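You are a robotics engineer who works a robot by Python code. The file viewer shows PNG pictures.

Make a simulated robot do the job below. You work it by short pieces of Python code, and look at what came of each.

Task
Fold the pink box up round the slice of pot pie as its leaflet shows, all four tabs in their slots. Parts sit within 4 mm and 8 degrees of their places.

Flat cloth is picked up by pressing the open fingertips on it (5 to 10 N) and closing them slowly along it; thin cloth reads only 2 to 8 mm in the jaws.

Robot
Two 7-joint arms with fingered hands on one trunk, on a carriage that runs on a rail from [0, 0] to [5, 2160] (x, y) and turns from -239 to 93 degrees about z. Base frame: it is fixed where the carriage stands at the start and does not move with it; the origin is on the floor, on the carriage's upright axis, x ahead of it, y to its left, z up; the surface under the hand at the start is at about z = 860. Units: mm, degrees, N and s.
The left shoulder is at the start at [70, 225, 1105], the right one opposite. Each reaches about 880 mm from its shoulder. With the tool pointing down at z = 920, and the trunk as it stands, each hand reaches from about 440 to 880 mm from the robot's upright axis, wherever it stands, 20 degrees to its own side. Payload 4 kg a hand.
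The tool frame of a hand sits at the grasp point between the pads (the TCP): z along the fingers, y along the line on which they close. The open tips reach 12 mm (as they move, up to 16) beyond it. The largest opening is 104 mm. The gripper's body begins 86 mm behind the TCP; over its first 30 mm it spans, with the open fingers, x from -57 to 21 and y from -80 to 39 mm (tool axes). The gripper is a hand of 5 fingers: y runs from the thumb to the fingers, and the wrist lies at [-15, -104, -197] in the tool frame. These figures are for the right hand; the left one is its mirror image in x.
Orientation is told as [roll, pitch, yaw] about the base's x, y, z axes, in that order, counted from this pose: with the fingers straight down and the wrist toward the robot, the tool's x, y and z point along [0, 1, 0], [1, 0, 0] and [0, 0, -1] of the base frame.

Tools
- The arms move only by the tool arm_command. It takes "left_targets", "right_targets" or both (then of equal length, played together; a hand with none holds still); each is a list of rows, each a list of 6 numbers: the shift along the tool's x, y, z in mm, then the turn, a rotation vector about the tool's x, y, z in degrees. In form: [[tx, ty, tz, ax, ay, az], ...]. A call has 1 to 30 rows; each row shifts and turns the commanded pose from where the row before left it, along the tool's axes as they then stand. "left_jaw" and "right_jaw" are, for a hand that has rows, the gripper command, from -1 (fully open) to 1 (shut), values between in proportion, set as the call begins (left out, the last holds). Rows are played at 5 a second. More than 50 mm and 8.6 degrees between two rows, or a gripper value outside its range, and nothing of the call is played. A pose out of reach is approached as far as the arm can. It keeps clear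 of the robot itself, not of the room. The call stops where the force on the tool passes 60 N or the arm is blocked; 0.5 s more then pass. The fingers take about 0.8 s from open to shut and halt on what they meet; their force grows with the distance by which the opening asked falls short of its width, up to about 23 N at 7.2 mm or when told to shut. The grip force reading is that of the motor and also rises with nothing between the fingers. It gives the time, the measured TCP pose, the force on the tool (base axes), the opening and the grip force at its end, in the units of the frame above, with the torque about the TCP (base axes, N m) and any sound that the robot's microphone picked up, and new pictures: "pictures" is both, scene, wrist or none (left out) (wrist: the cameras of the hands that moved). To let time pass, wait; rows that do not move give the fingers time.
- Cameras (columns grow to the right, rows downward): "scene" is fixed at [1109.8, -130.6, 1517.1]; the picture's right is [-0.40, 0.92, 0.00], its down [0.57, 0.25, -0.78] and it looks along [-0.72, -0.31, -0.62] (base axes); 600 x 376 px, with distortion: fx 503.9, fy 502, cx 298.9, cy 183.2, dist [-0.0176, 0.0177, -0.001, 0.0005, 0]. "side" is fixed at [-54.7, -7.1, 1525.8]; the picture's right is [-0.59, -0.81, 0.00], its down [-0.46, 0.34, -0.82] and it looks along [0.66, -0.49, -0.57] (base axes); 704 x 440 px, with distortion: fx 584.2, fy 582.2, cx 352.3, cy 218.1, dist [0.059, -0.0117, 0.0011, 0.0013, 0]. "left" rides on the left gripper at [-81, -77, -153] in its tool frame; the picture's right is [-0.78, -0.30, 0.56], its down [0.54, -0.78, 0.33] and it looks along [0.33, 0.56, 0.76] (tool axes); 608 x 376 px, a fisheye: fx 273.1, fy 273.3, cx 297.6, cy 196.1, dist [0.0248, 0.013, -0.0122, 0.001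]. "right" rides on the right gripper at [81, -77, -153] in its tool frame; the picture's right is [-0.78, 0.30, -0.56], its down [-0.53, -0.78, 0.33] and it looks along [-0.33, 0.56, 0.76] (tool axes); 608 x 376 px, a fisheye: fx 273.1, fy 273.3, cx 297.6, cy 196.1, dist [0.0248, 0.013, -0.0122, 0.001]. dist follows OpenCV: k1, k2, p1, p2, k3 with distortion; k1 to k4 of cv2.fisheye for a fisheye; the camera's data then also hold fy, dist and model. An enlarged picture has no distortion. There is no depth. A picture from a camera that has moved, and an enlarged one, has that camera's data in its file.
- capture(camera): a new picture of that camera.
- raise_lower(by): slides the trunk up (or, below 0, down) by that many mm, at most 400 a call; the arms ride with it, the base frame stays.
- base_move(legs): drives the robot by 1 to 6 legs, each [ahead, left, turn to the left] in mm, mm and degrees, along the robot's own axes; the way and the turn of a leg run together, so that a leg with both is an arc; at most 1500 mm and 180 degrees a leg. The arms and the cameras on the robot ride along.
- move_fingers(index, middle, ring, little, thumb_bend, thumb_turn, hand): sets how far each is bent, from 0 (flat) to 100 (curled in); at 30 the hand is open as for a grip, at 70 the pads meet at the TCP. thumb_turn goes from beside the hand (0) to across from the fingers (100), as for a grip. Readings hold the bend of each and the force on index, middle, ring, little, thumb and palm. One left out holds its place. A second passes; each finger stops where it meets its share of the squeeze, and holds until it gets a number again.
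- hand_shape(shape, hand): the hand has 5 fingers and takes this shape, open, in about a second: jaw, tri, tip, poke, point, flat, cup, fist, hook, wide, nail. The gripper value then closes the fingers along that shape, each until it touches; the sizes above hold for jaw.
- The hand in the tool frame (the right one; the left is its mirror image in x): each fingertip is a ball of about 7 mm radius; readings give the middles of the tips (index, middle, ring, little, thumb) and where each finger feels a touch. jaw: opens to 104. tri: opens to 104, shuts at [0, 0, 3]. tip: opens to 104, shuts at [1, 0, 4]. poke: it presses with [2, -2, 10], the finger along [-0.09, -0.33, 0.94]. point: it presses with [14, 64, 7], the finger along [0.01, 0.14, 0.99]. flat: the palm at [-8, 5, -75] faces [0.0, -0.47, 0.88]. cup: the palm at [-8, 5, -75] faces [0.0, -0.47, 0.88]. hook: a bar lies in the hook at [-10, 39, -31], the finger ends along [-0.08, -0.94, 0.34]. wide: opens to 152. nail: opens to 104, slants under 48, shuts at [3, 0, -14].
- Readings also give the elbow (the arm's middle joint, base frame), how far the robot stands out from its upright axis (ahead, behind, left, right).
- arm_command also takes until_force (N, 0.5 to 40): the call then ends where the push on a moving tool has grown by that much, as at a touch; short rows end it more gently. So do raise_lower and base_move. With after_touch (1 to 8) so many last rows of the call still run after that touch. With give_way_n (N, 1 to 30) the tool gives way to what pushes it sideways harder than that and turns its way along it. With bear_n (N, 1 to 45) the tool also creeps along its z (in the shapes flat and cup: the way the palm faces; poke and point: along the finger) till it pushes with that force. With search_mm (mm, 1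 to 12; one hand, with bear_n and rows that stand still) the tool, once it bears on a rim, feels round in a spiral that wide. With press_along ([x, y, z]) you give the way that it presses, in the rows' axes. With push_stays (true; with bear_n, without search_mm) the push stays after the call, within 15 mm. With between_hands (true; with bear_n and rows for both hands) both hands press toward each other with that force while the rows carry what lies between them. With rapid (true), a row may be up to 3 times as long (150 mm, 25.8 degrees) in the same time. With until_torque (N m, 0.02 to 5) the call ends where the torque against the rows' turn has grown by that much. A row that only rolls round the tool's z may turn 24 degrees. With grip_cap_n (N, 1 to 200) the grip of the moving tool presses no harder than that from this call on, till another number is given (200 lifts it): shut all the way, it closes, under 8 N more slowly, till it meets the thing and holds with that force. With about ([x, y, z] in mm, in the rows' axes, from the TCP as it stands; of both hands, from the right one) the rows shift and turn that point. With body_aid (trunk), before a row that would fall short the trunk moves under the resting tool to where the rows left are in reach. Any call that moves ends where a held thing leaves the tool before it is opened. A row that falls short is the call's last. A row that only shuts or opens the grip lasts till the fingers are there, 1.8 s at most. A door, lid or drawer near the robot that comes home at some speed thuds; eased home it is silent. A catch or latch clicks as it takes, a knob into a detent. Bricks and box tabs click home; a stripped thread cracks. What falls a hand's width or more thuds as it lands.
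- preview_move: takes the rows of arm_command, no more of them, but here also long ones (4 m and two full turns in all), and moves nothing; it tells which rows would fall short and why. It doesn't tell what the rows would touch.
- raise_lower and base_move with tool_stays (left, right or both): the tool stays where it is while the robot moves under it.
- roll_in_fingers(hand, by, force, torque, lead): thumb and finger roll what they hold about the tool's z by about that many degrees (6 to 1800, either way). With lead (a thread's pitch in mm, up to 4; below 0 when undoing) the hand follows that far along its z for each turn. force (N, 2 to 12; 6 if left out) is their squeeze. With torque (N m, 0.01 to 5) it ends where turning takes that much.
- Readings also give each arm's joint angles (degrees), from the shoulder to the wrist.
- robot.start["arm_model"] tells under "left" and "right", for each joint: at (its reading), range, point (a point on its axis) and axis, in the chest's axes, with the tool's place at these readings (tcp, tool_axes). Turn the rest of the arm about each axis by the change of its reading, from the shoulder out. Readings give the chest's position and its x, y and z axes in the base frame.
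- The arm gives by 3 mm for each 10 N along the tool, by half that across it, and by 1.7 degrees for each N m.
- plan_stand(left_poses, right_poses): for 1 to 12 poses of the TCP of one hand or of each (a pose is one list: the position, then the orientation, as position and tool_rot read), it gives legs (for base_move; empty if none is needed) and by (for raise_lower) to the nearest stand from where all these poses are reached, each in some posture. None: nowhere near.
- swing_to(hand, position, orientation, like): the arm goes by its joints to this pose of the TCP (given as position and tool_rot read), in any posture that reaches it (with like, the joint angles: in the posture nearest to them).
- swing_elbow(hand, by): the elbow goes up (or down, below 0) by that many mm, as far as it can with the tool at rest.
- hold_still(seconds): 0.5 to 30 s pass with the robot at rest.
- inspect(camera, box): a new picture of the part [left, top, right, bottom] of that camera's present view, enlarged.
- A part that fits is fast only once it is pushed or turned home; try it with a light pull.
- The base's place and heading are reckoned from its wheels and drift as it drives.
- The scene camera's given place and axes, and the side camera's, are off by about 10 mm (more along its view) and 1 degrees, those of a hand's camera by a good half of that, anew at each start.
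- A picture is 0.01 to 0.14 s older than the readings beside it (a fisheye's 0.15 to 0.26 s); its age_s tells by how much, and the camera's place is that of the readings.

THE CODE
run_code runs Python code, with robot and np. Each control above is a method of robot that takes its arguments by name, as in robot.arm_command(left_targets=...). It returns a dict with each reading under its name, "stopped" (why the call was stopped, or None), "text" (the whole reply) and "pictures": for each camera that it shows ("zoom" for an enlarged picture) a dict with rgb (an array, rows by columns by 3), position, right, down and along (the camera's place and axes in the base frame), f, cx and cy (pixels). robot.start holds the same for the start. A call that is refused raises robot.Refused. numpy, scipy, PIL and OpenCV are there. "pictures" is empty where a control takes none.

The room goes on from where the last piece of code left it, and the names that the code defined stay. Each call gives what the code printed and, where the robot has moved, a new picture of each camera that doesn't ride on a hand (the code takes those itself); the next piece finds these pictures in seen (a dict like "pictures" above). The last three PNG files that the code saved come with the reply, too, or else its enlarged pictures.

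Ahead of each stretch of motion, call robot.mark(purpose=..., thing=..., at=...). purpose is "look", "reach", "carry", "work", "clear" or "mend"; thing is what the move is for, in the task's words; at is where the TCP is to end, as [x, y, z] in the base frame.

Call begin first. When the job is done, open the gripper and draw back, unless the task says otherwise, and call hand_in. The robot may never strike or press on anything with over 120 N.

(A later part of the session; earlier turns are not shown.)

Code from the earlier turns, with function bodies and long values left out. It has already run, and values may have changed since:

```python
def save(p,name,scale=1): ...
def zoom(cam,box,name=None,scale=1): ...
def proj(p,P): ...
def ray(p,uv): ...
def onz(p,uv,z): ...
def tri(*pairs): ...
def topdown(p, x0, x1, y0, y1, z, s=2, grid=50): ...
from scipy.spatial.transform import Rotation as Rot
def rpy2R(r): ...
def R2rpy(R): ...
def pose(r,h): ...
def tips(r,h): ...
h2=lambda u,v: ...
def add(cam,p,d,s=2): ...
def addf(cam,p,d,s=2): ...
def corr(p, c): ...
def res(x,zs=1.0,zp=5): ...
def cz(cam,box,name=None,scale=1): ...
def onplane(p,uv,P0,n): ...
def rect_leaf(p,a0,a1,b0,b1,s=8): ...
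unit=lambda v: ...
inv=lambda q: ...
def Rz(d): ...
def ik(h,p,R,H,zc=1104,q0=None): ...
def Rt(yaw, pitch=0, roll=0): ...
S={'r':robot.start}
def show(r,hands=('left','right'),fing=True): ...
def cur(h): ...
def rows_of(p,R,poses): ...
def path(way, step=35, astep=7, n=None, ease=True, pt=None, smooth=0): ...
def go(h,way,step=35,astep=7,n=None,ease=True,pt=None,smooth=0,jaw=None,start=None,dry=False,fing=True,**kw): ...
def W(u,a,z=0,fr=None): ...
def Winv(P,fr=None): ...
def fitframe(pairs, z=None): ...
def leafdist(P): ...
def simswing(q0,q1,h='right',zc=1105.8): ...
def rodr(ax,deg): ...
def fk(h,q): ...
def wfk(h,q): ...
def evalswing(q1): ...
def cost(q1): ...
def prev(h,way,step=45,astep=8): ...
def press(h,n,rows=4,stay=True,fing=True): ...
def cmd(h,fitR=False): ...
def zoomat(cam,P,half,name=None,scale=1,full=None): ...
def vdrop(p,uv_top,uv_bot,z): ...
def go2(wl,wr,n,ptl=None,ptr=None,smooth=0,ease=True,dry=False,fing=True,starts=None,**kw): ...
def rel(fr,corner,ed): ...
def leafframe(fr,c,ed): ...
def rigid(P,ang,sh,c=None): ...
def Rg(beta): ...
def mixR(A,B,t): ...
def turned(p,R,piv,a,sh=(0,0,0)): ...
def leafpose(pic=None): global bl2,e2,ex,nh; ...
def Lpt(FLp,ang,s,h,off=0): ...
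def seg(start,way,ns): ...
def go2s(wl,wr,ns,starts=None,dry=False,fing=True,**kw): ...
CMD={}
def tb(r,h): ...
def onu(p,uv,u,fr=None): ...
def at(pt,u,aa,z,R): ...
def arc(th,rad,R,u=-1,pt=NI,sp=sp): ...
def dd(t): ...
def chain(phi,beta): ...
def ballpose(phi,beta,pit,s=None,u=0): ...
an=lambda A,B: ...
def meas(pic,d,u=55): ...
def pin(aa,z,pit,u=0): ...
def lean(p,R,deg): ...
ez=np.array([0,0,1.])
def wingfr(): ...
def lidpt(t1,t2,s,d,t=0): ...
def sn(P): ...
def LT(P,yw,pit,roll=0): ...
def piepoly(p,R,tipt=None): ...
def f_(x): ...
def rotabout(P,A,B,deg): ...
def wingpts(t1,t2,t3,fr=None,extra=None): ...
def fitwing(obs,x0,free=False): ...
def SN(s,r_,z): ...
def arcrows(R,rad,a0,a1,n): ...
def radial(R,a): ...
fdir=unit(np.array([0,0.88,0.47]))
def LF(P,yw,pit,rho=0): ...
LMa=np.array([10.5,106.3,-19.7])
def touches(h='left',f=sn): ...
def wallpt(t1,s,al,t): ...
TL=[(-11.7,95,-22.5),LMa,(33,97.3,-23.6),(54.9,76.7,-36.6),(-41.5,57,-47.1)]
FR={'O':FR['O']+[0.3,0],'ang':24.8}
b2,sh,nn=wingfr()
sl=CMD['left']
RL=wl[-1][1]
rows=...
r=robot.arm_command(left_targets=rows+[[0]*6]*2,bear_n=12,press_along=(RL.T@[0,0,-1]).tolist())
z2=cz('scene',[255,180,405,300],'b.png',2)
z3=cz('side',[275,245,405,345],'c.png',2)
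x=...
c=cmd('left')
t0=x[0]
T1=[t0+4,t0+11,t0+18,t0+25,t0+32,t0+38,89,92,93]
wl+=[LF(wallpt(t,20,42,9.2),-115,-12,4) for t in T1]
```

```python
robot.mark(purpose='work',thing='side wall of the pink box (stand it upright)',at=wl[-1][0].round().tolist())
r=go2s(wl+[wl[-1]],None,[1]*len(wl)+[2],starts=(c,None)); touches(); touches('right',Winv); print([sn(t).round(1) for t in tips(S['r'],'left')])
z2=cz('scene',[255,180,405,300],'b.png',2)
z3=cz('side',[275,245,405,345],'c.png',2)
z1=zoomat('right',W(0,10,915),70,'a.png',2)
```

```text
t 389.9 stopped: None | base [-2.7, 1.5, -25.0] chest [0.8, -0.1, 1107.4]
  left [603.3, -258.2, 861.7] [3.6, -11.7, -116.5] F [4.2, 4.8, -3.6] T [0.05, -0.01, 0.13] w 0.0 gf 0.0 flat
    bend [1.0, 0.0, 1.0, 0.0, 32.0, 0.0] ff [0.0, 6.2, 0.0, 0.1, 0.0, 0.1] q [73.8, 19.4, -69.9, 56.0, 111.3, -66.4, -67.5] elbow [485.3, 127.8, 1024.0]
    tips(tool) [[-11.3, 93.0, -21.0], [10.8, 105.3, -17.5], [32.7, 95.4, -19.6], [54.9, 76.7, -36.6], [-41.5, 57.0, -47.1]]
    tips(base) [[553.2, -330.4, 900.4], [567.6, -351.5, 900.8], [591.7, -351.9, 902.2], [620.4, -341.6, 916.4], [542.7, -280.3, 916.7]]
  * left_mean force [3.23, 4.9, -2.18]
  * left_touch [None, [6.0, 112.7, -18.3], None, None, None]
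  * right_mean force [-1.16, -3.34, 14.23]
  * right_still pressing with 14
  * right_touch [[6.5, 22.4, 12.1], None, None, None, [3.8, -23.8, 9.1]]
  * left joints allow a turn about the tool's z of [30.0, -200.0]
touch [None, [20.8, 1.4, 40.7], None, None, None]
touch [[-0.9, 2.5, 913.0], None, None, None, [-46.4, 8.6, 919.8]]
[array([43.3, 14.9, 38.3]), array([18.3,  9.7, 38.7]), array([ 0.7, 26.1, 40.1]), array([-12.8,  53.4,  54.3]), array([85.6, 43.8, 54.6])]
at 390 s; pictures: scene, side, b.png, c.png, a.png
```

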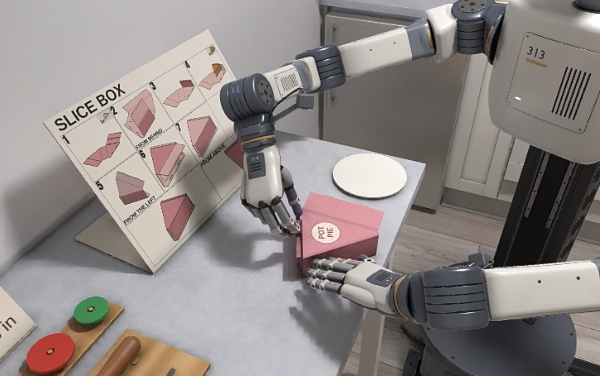

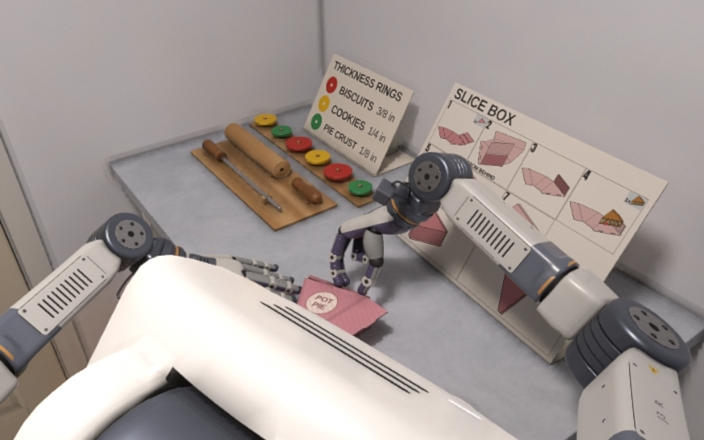

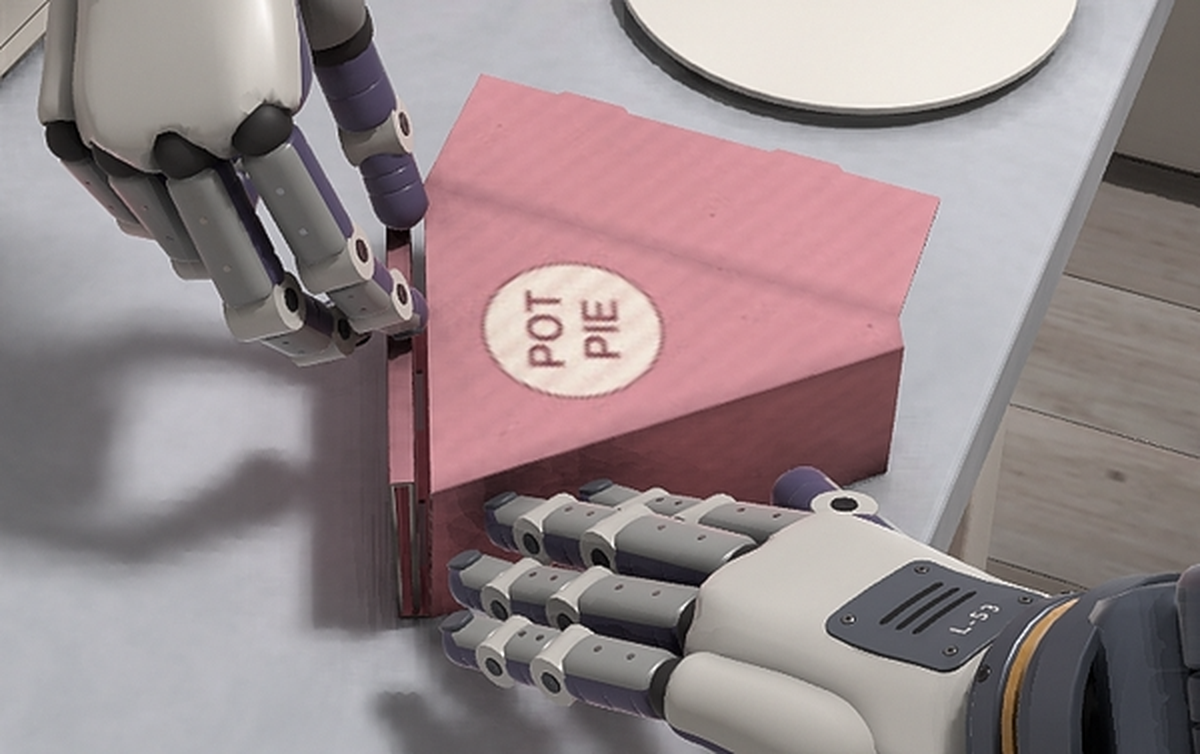

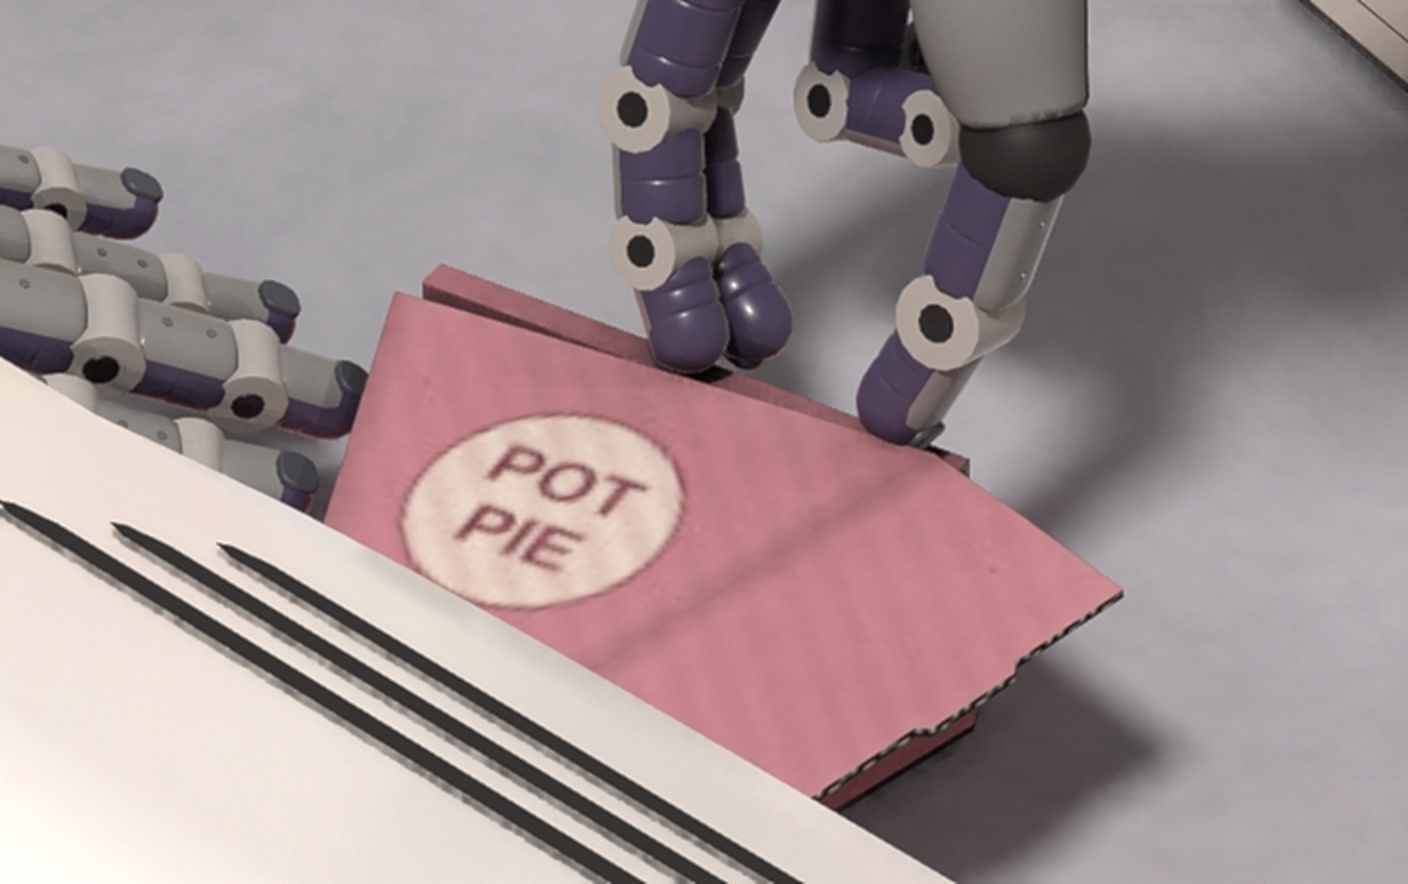

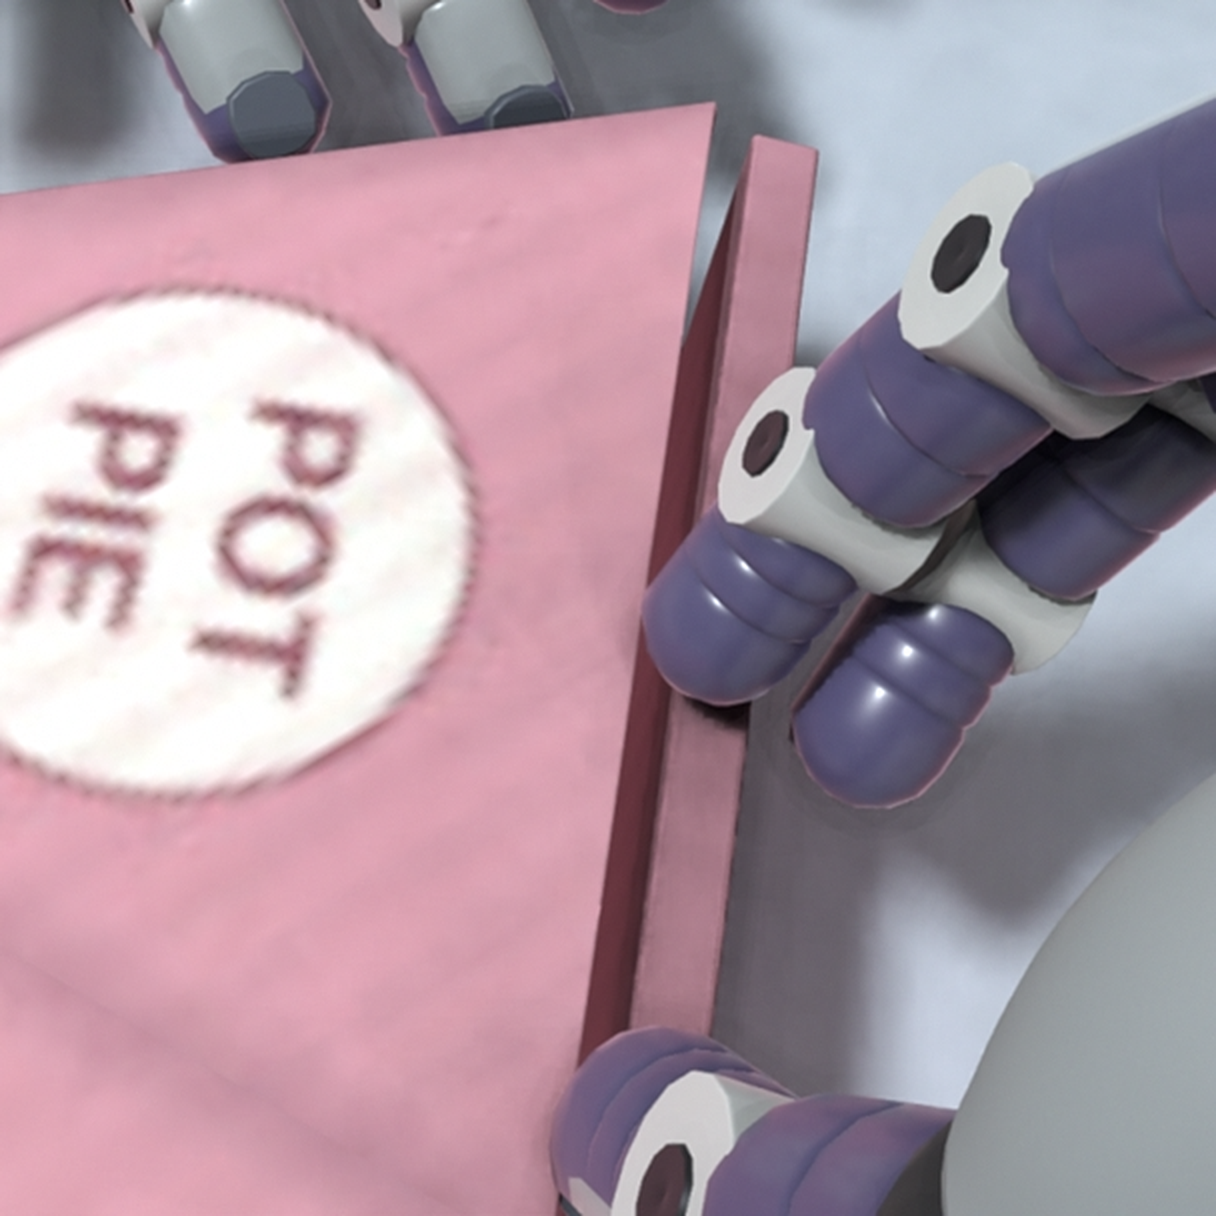

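```python
x=fitwing([(z2,2,{'W1':(433,491),'F1':(482,73),'F2':(940,198),'L2':(899,319),'W2':(903,346),'B6':(887,471),'B1':(401,617)}),(z3,2,{'W1':(395,292),'F1':(1123,592)})],[87,90,0],free=True)
fr_={'O':FR['O']+x[3:5],'ang':FR['ang']+x[5]}
print({k:Winv(v,fr_).round(1).tolist() for k,v in wingpts(*x[:3],fr_).items()})
def flapfr():
    A=W(-55.8,8.5,912.1); e3=unit(W(-4.7,138.4,912.1)-A); return A,e3,np.cross(ez,e3)
def FP(x3,o,z):
    A,e3,m_=flapfr(); return np.r_[(A+x3*e3+o*m_)[:2],z]
def fp(P):
    A,e3,m_=flapfr(); d=np.array(P,float)-A; return np.array([d@e3,d@m_,P[2]])
print(flapfr())
RMa=np.array([-10.5,106.3,-19.7])
def RF(P,yw,pit,rho=0):
    R_=Rt(yw,pit)@Rot.from_rotvec(rho*fdir,degrees=True).as_matrix(); return (np.array(P,float)-R_@RMa,R_)
q=S['r']['right_joint angles']; cr=cmd('right')
for w in seg(cur('right'),[RF(FP(30,48,948),3,0),RF(FP(30,38,875),3,-5),RF(FP(30,8,888),3,-10)],[5,1,1]):
    q,e,m,el=ik('right',*w,-25,1108,q0=q); print(w[0].round(),q.round(),round(e,1),round(m),el.round())
```

```text
angles [88.9 86.4 -1.4  0.3  0.6 -0.1] res [0.3 0.5 0.1 0.  0.1 0.1 0.2 1.  0.4]
{'B2': [55.9, 8.3, 862.1], 'B6': [5.1, 138.2, 862.1], 'W1': [56.7, 8.8, 912.1], 'W2': [6.0, 138.6, 911.9], 'L1': [-54.6, 9.0, 920.6], 'L2': [-3.7, 138.7, 912.7], 'F1': [-99.3, 27.5, 924.7], 'F2': [-48.9, 156.3, 916.8], 'B5': [-12.6, 141.0, 862.1], 'B4': [-63.3, 11.1, 862.1], 'B3': [-59.9, -0.1, 862.1], 'B1': [55.7, 0.1, 862.1], 'S3': [-42.7, 41.1, 862.1], 'S4': [-19.1, 101.6, 862.1], 'T3': [-89.2, 60.1, 922.9], 'T4': [-65.5, 120.4, 919.2]}
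(array([ 472.68, -417.89,  912.1 ]), array([-0.06,  1.  ,  0.  ]), array([-1.  , -0.06,  0.  ]))
  cmd right [ 505.9 -413.6  913.7] [24.   7.4 12.4] fit [23.8  6.8 12.5] minus measured [ -0.7   2.  -10.1]
[ 469. -410.  925.] [ 76.  47. -67.  87.  95. -69.   7.] 0.0 46 [  86. -548. 1054.]
[ 430. -404.  926.] [ 76.  54. -69. 100.  90. -66.  15.] 0.0 44 [  46. -562. 1062.]
[ 392. -398.  926.] [ 76.  61. -70. 112.  83. -65.  22.] 0.0 32 [   9. -569. 1070.]
[ 354. -392.  927.] [ 76.  67. -70. 123.  77. -65.  29.] 0.0 21 [ -25. -573. 1077.]
[ 316. -386.  928.] [ 75.  72. -69. 133.  70. -67.  35.] 0.0 11 [ -58. -572. 1083.]
[ 328. -385.  846.] [ 47.  71. -58. 132.  51. -56.  36.] 0.0 12 [ -72. -562. 1028.]
[ 361. -383.  850.] [ 46.  67. -57. 129.  46. -54.  37.] 0.0 15 [ -56. -559. 1011.]
at 390 s; pictures: scene, side
```

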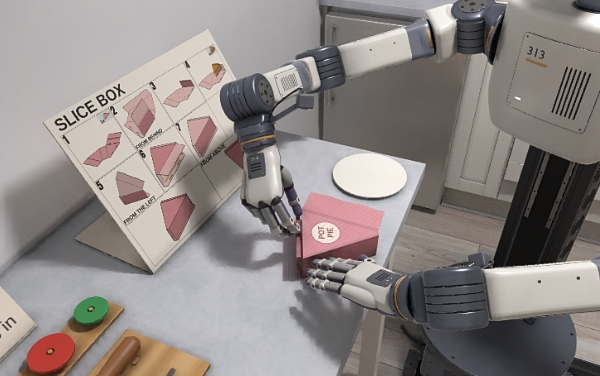

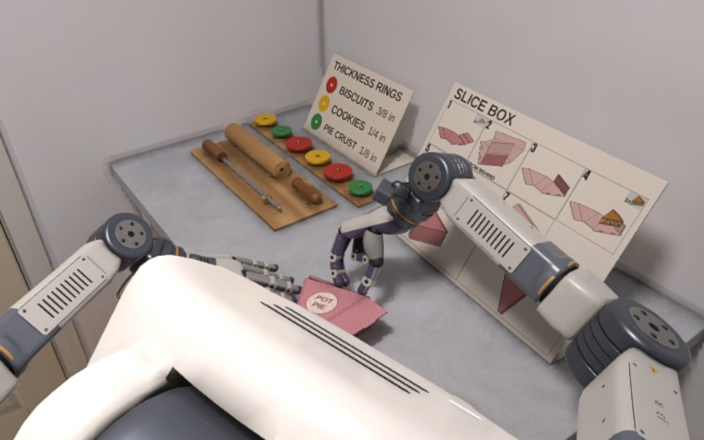

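```python
FR=fr_; uv_=Rz(FR['ang'])@[1,0,0]; av=Rz(FR['ang'])@[0,1,0]; yaw=FR['ang']-90; b2,sh,nn=wingfr()
sl=CMD['left']; pm=cur('right')[0]
wf=LF(SN(22,2.3,61),-109,-6,5); print([sn(wf[0]+wf[1]@np.array(t)).round(1).tolist() for t in TL])
wl=[LF(SN(20,11,42),-115,-12,4),LF(SN(20,15,46),-114,-11,4),LF(SN(21,14,58),-112,-9,4.5),LF(SN(22,8,66),-110,-7,5),LF(SN(22,2.8,64),-109,-6,5),wf]
wr_end=RF(FP(30,50,957),3,0)
p1=np.r_[cr[0][:2],pm[2]+1]
wr=[(p1,cr[1]),(p1+[0,0,9]-6*av,cr[1]),(p1+[0,0,28]-8*av-6*uv_,mixR(cr[1],wr_end[1],0.1)),(np.r_[(0.6*p1+0.4*wr_end[0])[:2],958],mixR(cr[1],wr_end[1],0.5)),(np.r_[(0.12*p1+0.88*wr_end[0])[:2],948],mixR(cr[1],wr_end[1],0.92)),wr_end]
ns=[1,1,1,2,3,1]
t=go2s(wl,wr,ns,starts=(sl,cr),dry=True)['text']; assert t.startswith('every')
robot.mark(purpose='reach',thing='front flap of the pink box',at=wr_end[0].round().tolist())
r=go2s(wl,wr,ns,starts=(sl,cr)); print([sn(t).round(1) for t in tips(S['r'],'left')]); touches()
z2=cz('scene',[255,180,405,300],'b.png',2)
z1=zoomat('right',FP(65,0,875),75,'a.png',2)
z3=cz('side',[275,245,405,345],'c.png',2)
```

```text
[[47.0, 4.2, 60.8], [22.0, 2.3, 61.0], [5.3, 19.6, 65.8], [-5.4, 47.9, 78.3], [91.7, 29.0, 78.9]]
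every row is in reach
left fingertips at the last pose, as now bent (base frame): [[545.0, -334.0, 922.0], [561.0, -353.0, 921.0], [584.0, -351.0, 924.0], [612.0, -340.0, 940.0], [529.0, -286.0, 941.0]]
right fingertips at the last pose, as now bent (base frame): [[334.0, -375.0, 934.0], [335.0, -393.0, 934.0], [309.0, -411.0, 993.0], [309.0, -422.0, 1000.0], [294.0, -386.0, 936.0]]
t 392.9 stopped: None | base [-2.7, 1.5, -25.0] chest [-0.2, -0.7, 1110.9]
  left [589.4, -252.9, 892.3] [4.8, -5.8, -111.4] F [0.2, 0.6, 0.2] T [-0.03, -0.03, 0.02] w 0.0 gf 0.0 flat
    bend [1.0, 1.0, 1.0, 0.0, 32.0, 0.0] ff [0.1, 0.0, 0.0, 0.1, 0.0, 0.0] q [77.8, 23.1, -73.4, 67.9, 103.7, -63.4, -51.0] elbow [495.2, 147.7, 1046.3]
    tips(tool) [[-11.3, 93.0, -21.0], [10.4, 103.2, -14.9], [32.7, 95.4, -19.6], [54.9, 76.7, -36.6], [-41.5, 57.0, -47.1]]
    tips(base) [[544.3, -332.4, 921.6], [561.0, -350.3, 918.4], [584.4, -350.5, 924.1], [611.2, -338.9, 940.9], [528.1, -285.1, 941.3]]
  right [312.4, -385.7, 937.2] [0.2, 0.4, 3.2] F [0.2, -0.6, 0.4] T [-0.01, -0.01, 0.0] w 25.7 gf 0.1 tri
    bend [59.0, 60.0, 95.0, 96.0, 60.0, 100.0] ff [0.0, 0.1, 0.1, 0.0, 0.1, 0.0] q [62.5, 70.6, -53.8, 133.4, 71.1, -72.1, 33.0] elbow [-56.3, -572.6, 1061.5]
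    tips(tool) [[9.4, 21.3, 4.6], [-9.1, 19.7, 3.9], [-24.2, -6.4, -55.1], [-36.3, -8.0, -62.9], [0.1, -21.4, 2.4]]
    tips(base) [[333.1, -375.1, 932.5], [332.5, -393.7, 933.1], [307.8, -410.4, 992.3], [306.9, -422.6, 1000.0], [291.0, -386.8, 934.9]]
  * left joints allow a turn about the tool's z of [50.0, -200.0]
  * right joints allow a turn about the tool's z of [140.0, -210.0]
[array([48.3,  6.6, 59.5]), array([23.8,  5.3, 56.3]), array([ 6.9, 21.5, 62. ]), array([-4.4, 48.3, 78.8]), array([92.8, 29.4, 79.2])]
touch []
at 393 s; pictures: scene, side, b.png, a.png, c.png
```

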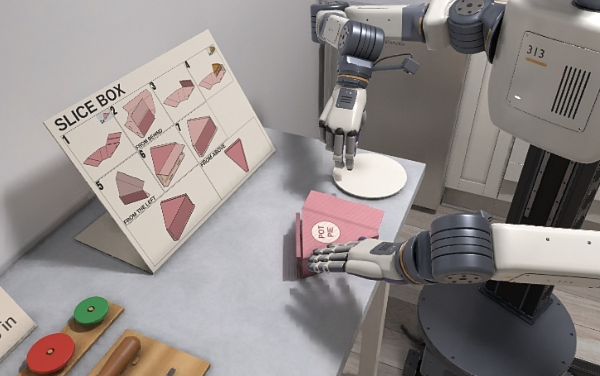

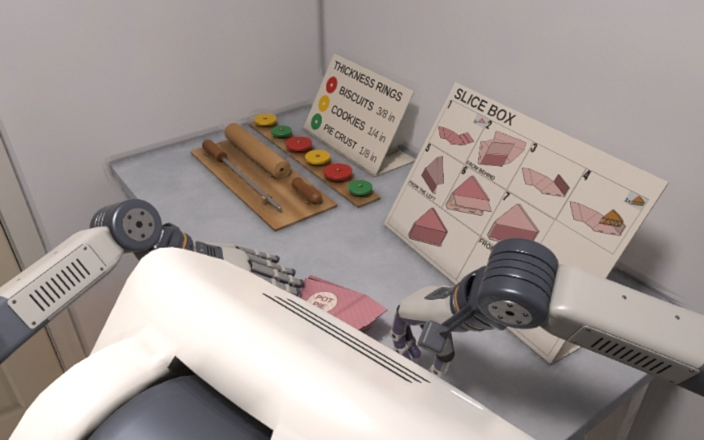

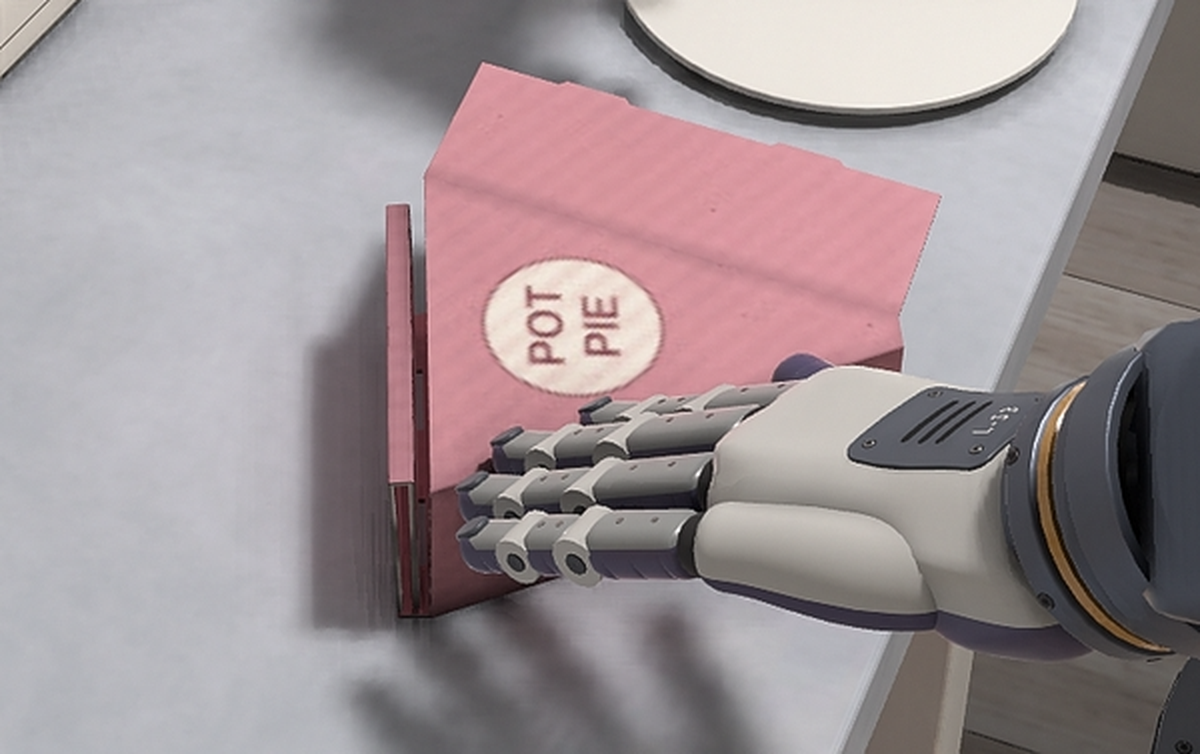

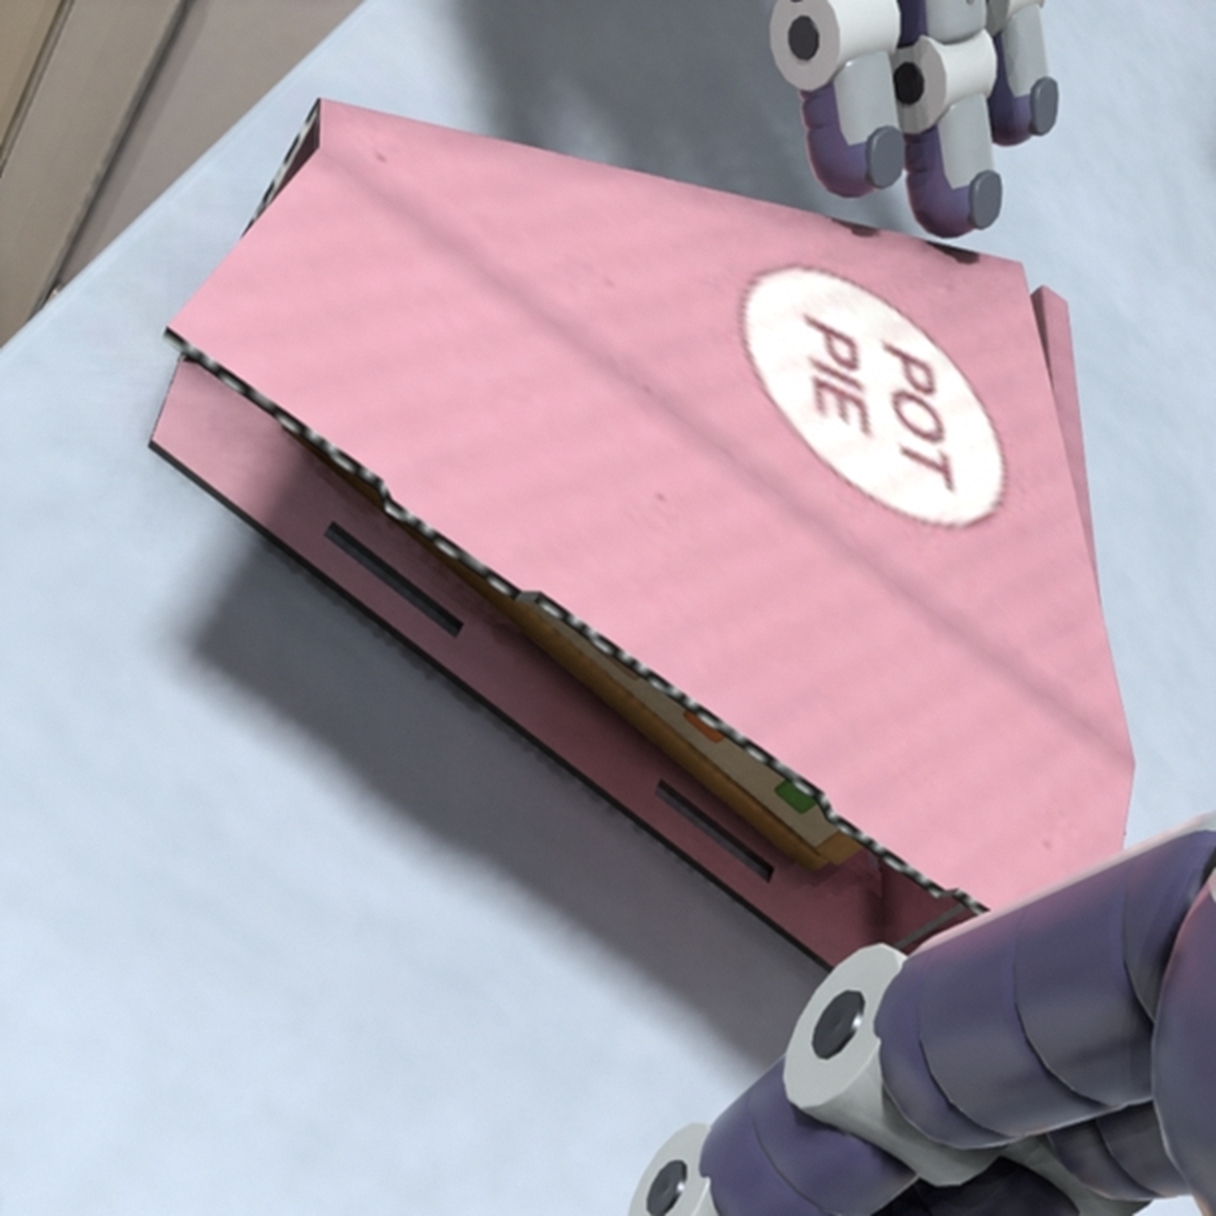

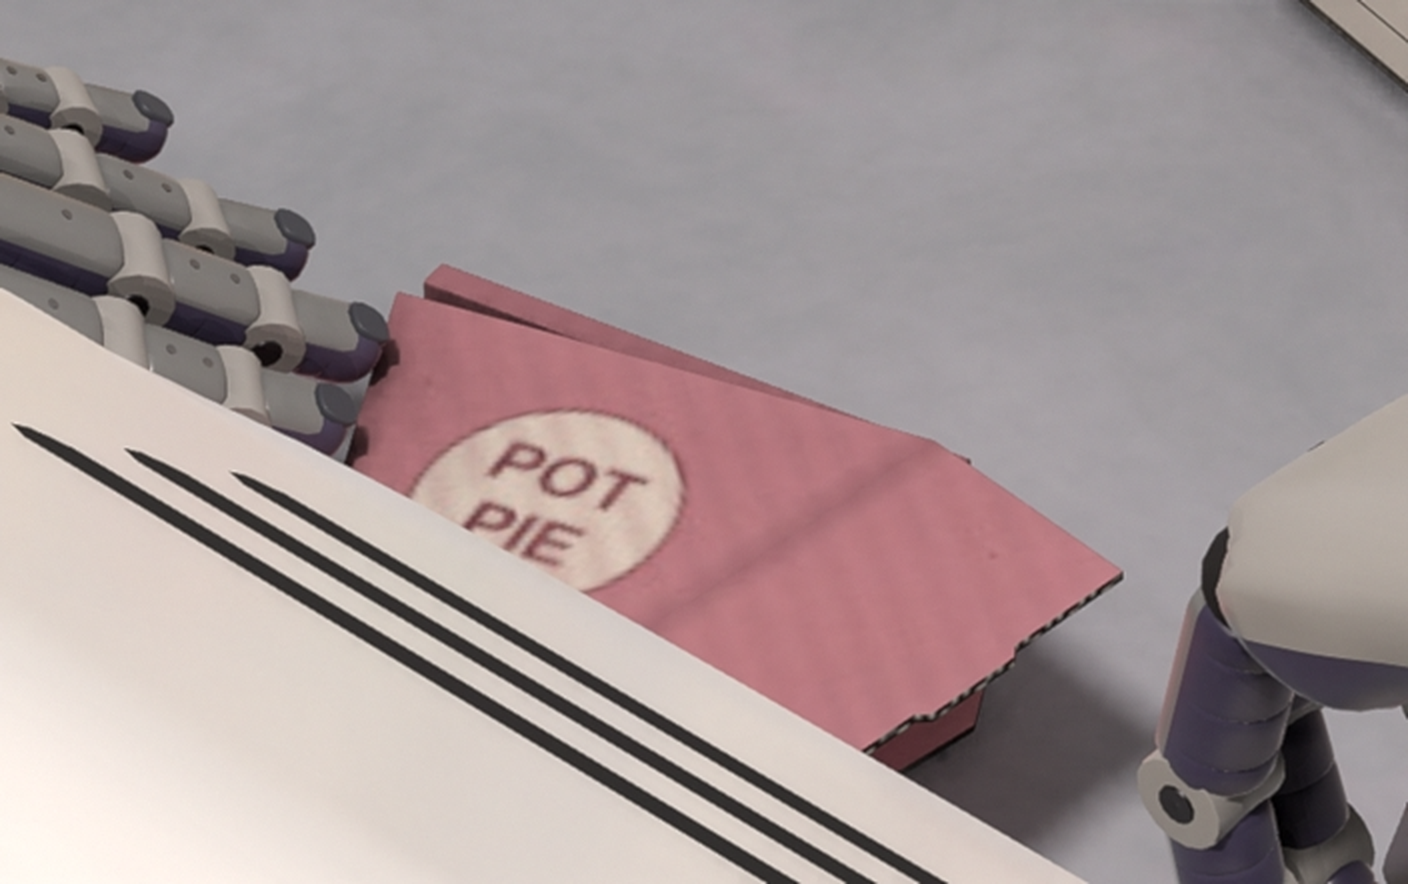

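```python
z6=zoomat('right',FP(35,0,865),28,'a.png',2); z7=zoomat('right',FP(110,0,865),28,'b.png',2)
fw=fitframe({k:onz(z1,h2(*v),863) for k,v in {'B5':(150,441),'S4':(394.5,579),'S3':(715,831)}.items()})
for v in [(818,868),(700,776),(600,694),(520,628),(400,521)]:
    P=Winv(onz(z1,h2(*v),863),fw); print(P.round(1), 'inside slot line by',round(float((P[:2]-[-42.7,41.2])@[0.931,-0.364]),1))
tipT=np.array([0.5,122.3]); c2T=tipT+110*np.array([-np.sin(np.radians(22.5)),-np.cos(np.radians(22.5))]); print('target c2',c2T,[(P-[-42.7,41.2])@[0.931,-0.364] for P in (tipT,c2T)])
x=fitwing([(z2,2,{'W1':(433,491),'F1':(483,63),'L1':(425,175),'F2':(941,196),'L2':(899,318),'W2':(903,346),'B1':(401,617)}),(z3,2,{'W1':(397,292),'F1':(1123,573),'L1':(931,439)})],[87,90,0],free=True)
```

```text
frame [ 524.9  -401.64] 24.59 res [0.1 0.2 0.2]
[-42.2  19.8 863. ] inside slot line by 8.2
[-33.   44.2 863. ] inside slot line by 7.9
[-24.8  63.9 863. ] inside slot line by 8.4
[-18.3  79.1 863. ] inside slot line by 8.9
[ -7.6 101.  863. ] inside slot line by 10.9
target c2 [-41.6   20.67] [np.float64(10.698800000000011), np.float64(8.500326173243081)]
angles [88.7 84.3 -0.1 -0.2 -0.1 -0. ] res [0.3 0.4 0.2 0.3 0.1 0.1 0.1 1.  0.6 0.4]
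at 393 s; pictures: a.png, b.png
```

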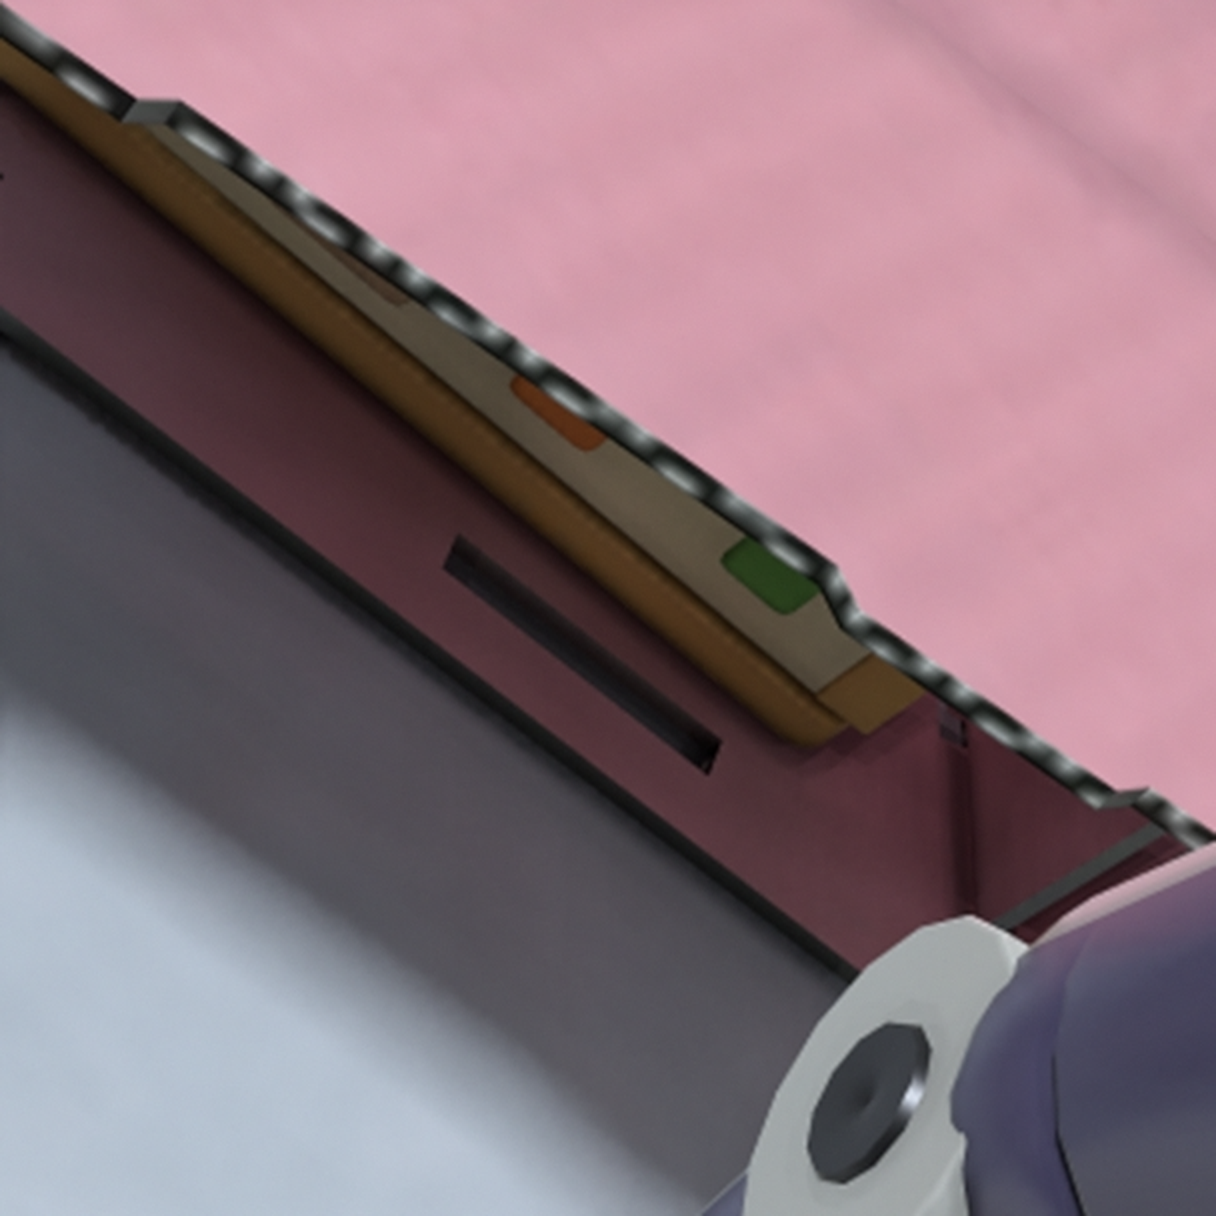

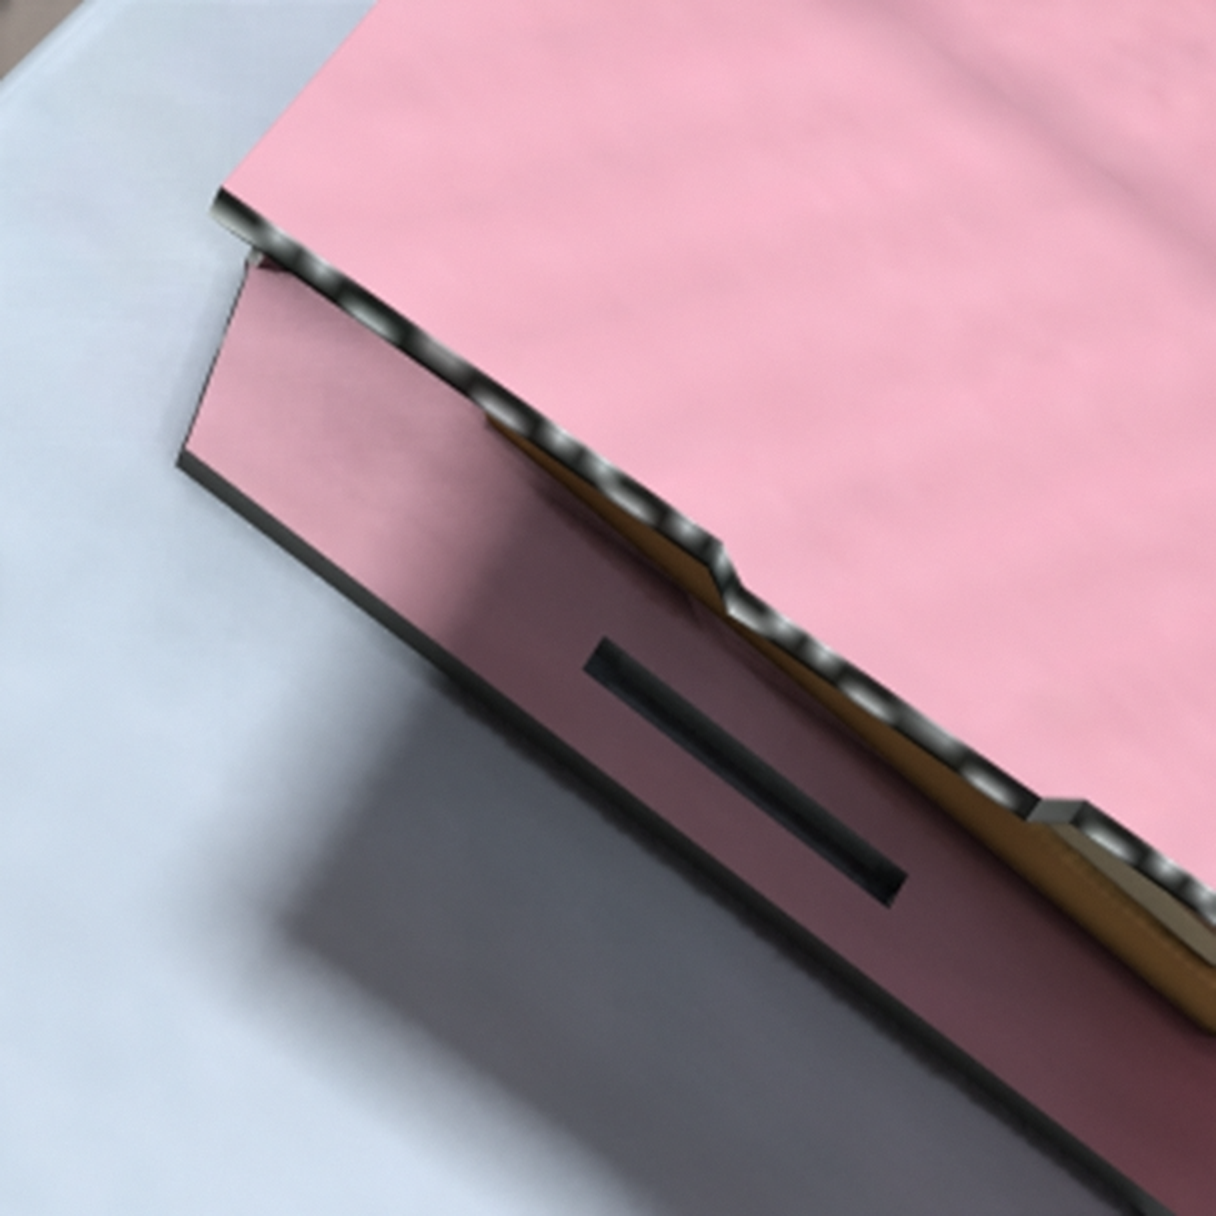

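```python
S3w=np.mean([onz(z6,h2(*v),863) for v in [(458,535),(721,742),(709,774),(443,567)]],0); S4w=np.mean([onz(z7,h2(*v),863) for v in [(604,637),(907,877),(890,908),(584,667)]],0)
fw=fitframe({'S3':S3w,'S4':S4w,'B5':onz(z7,h2(184,451),863),'B6':onz(z7,h2(250,264),863)})
for pic,v in [(z6,(800,745)),(z6,(600,587)),(z6,(400,422)),(z6,(200,250)),(z7,(1200,1030)),(z7,(900,780)),(z7,(487,420))]:
    P=Winv(onz(pic,h2(*v),863.5),fw); print(P.round(1), 'inside slot line by',round(float((P[:2]-[-42.7,41.2])@[0.931,-0.364]),1))
print([Winv(onz(z6,h2(*v),863),fw)[:2].round(1).tolist() for v in [(458,535),(721,742),(709,774),(443,567)]])
print('lip',[(Winv(onz(z6,h2(*v),863),fw)[:2]-[-42.7,41.2])@[0.931,-0.364] for v in [(400,612),(800,925)]])
```

```text
frame [ 524.92 -401.69] 24.69 res [0.3 0.3 0.3 0.5]
[-43.7  22.5 863.5] inside slot line by 5.9
[-36.7  40.3 863.5] inside slot line by 5.9
[-29.4  57.5 863.5] inside slot line by 6.5
[-21.7  74.  863.5] inside slot line by 7.6
[-25.3  66.2 863.5] inside slot line by 7.1
[-14.8  90.4 863.5] inside slot line by 8.1
[  0.1 121.7 863.5] inside slot line by 10.6
[[-36.6, 52.2], [-45.6, 29.4], [-48.7, 30.6], [-39.7, 53.5]]
lip [np.float64(-7.730395841954259), np.float64(-8.0790163484648)]
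at 393 s; pictures: none, as the robot has not moved
```

```python
p,R=cur('left'); off=sn(p+R@LMa)-sn(CMD['left'][0]+CMD['left'][1]@LMa); print('left offset',off)
wf=LF(SN(22,2.0-off[1],57.5-off[2]),-104.5,-6,5)
robot.mark(purpose='work',thing='side wall of the pink box (hold it from above)',at=wf[0].round().tolist())
r=go2s([wf],None,[2],starts=(CMD['left'],None),fing=False); RL=wf[1]
r=robot.arm_command(left_targets=[[0]*6]*7,bear_n=12,press_along=(RL.T@[0,0,-1]).tolist(),push_stays=True); show(r,('left',)); touches(); print([sn(t).round(1) for t in tips(S['r'],'left')])
robot.mark(purpose='reach',thing='front flap of the pink box',at=RF(FP(30,42,925),3,0)[0].round().tolist())
r=robot.hand_shape(shape='flat',hand='right'); show(r); touches(); print([sn(t).round(1) for t in tips(S['r'],'left')]); print([fp(t).round(1) for t in tips(r,'right')])
z2=cz('scene',[255,180,405,300],'b.png',2)
z1=zoomat('right',FP(65,0,885),75,'a.png',2)
z3=cz('side',[275,245,405,345],'c.png',1)
```

```text
left offset [1.06 0.48 0.35]
t 393.8 stopped: None | base [-2.7, 1.5, -25.0] chest [0.5, 0.4, 1108.9]
  left [581.0, -252.5, 887.6] [4.5, -6.2, -106.9] F [-0.3, 0.2, 0.6] T [-0.05, 0.03, 0.02] w 0.0 gf 0.0 flat
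  * left_touch [None, [8.4, 107.3, -11.5], None, None, None]
  * left joints allow a turn about the tool's z of [70.0, -210.0]
t 395.8 stopped: None | base [-2.7, 1.5, -25.0] chest [0.3, 1.4, 1109.3]
  left [580.0, -253.2, 874.4] [4.7, -7.2, -106.9] F [0.4, 2.5, 6.1] T [-0.65, 0.21, -0.05] w 96.0 gf 0.0 flat
    bend [0.0, 0.0, 1.0, 0.0, 32.0, 0.0] ff [4.2, 3.7, 0.0, 0.0, 0.0, 0.0] q [76.3, 25.6, -75.8, 73.2, 101.4, -57.0, -44.8] elbow [491.3, 162.8, 1040.0]
    tips(tool) [[-12.6, 96.8, -26.7], [11.6, 109.6, -22.7], [32.7, 95.4, -19.6], [54.9, 76.7, -36.6], [-41.5, 57.0, -47.1]]
    tips(base) [[538.9, -337.7, 911.9], [558.5, -357.2, 911.5], [582.9, -350.1, 908.4], [608.9, -336.1, 924.7], [521.9, -288.9, 924.7]]
  * left_mean force [0.6, 1.47, 4.19]
  * left_still pressing with 12
  * left_touch [[-16.3, 103.5, -25.0], [6.9, 115.9, -22.7], None, None, None]
  * right_mean force [0.0, 0.0, 0.07]
  * left joints allow a turn about the tool's z of [60.0, -210.0]
touch [[48.5, -8.7, 48.7], [22.1, -9.1, 49.8], None, None, None]
[array([48.4, -1. , 49.8]), array([20.8, -1.4, 49.4]), array([ 8.2, 20.7, 46.3]), array([-0.8, 48.8, 62.6]), array([94.6, 22.3, 62.6])]
t 396.7 stopped: None | base [-2.7, 1.5, -25.0] chest [0.2, 1.4, 1109.3]
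  left [579.2, -251.7, 875.1] [4.9, -7.5, -107.0] F [0.7, 1.3, 5.9] T [-0.75, 0.18, -0.01] w 0.0 gf 0.1 flat
    bend [0.0, 0.0, 1.0, 0.0, 32.0, 0.0] ff [0.2, 6.3, 0.0, 0.1, 0.0, 0.0] q [76.2, 25.7, -75.6, 73.3, 101.6, -56.8, -44.9] elbow [491.3, 162.8, 1040.0]
    tips(tool) [[-10.5, 97.2, -24.5], [10.8, 108.5, -21.9], [32.7, 95.4, -19.6], [54.9, 76.7, -36.6], [-41.5, 57.0, -47.1]]
    tips(base) [[539.9, -337.3, 911.1], [557.1, -354.3, 911.8], [582.0, -348.4, 909.7], [607.9, -334.4, 925.9], [520.9, -287.1, 925.6]]
  right [312.2, -385.5, 937.3] [0.2, 0.4, 3.2] F [-0.4, 0.8, 0.2] T [-0.04, -0.01, -0.01] w 96.0 gf 0.1 flat
    bend [2.0, 5.0, 4.0, 11.0, 33.0, 16.0] ff [0.0, 0.1, 0.0, 0.0, 0.1, 0.0] q [62.6, 70.6, -53.7, 133.3, 71.3, -72.2, 32.9] elbow [-56.1, -571.2, 1061.7]
    tips(tool) [[11.7, 94.6, -23.0], [-9.7, 98.9, -11.3], [-31.7, 93.4, -18.3], [-54.7, 69.8, -31.5], [44.5, 55.2, -46.6]]
    tips(base) [[406.2, -368.6, 959.7], [411.6, -389.7, 947.9], [407.4, -412.0, 954.8], [385.2, -436.3, 968.1], [365.2, -338.1, 983.7]]
  * left_still pressing with 12
  * left_touch [None, [6.3, 114.8, -21.2], None, None, None]
touch [None, [24.8, -8.0, 49.5], None, None, None]
[array([48. ,  0.1, 49. ]), array([23.8, -0.3, 49.7]), array([10.1, 21.2, 47.6]), array([ 1.2, 49.3, 63.8]), array([96.6, 23. , 63.5])]
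[array([ 52.2,  63.9, 959.7]), array([ 30.8,  59.7, 947.9]), array([  8.8,  65.2, 954.8]), array([-14.3,  88.7, 968.1]), array([ 84.9, 103.2, 983.7])]
at 397 s; pictures: scene, side, b.png, a.png, c.png
```

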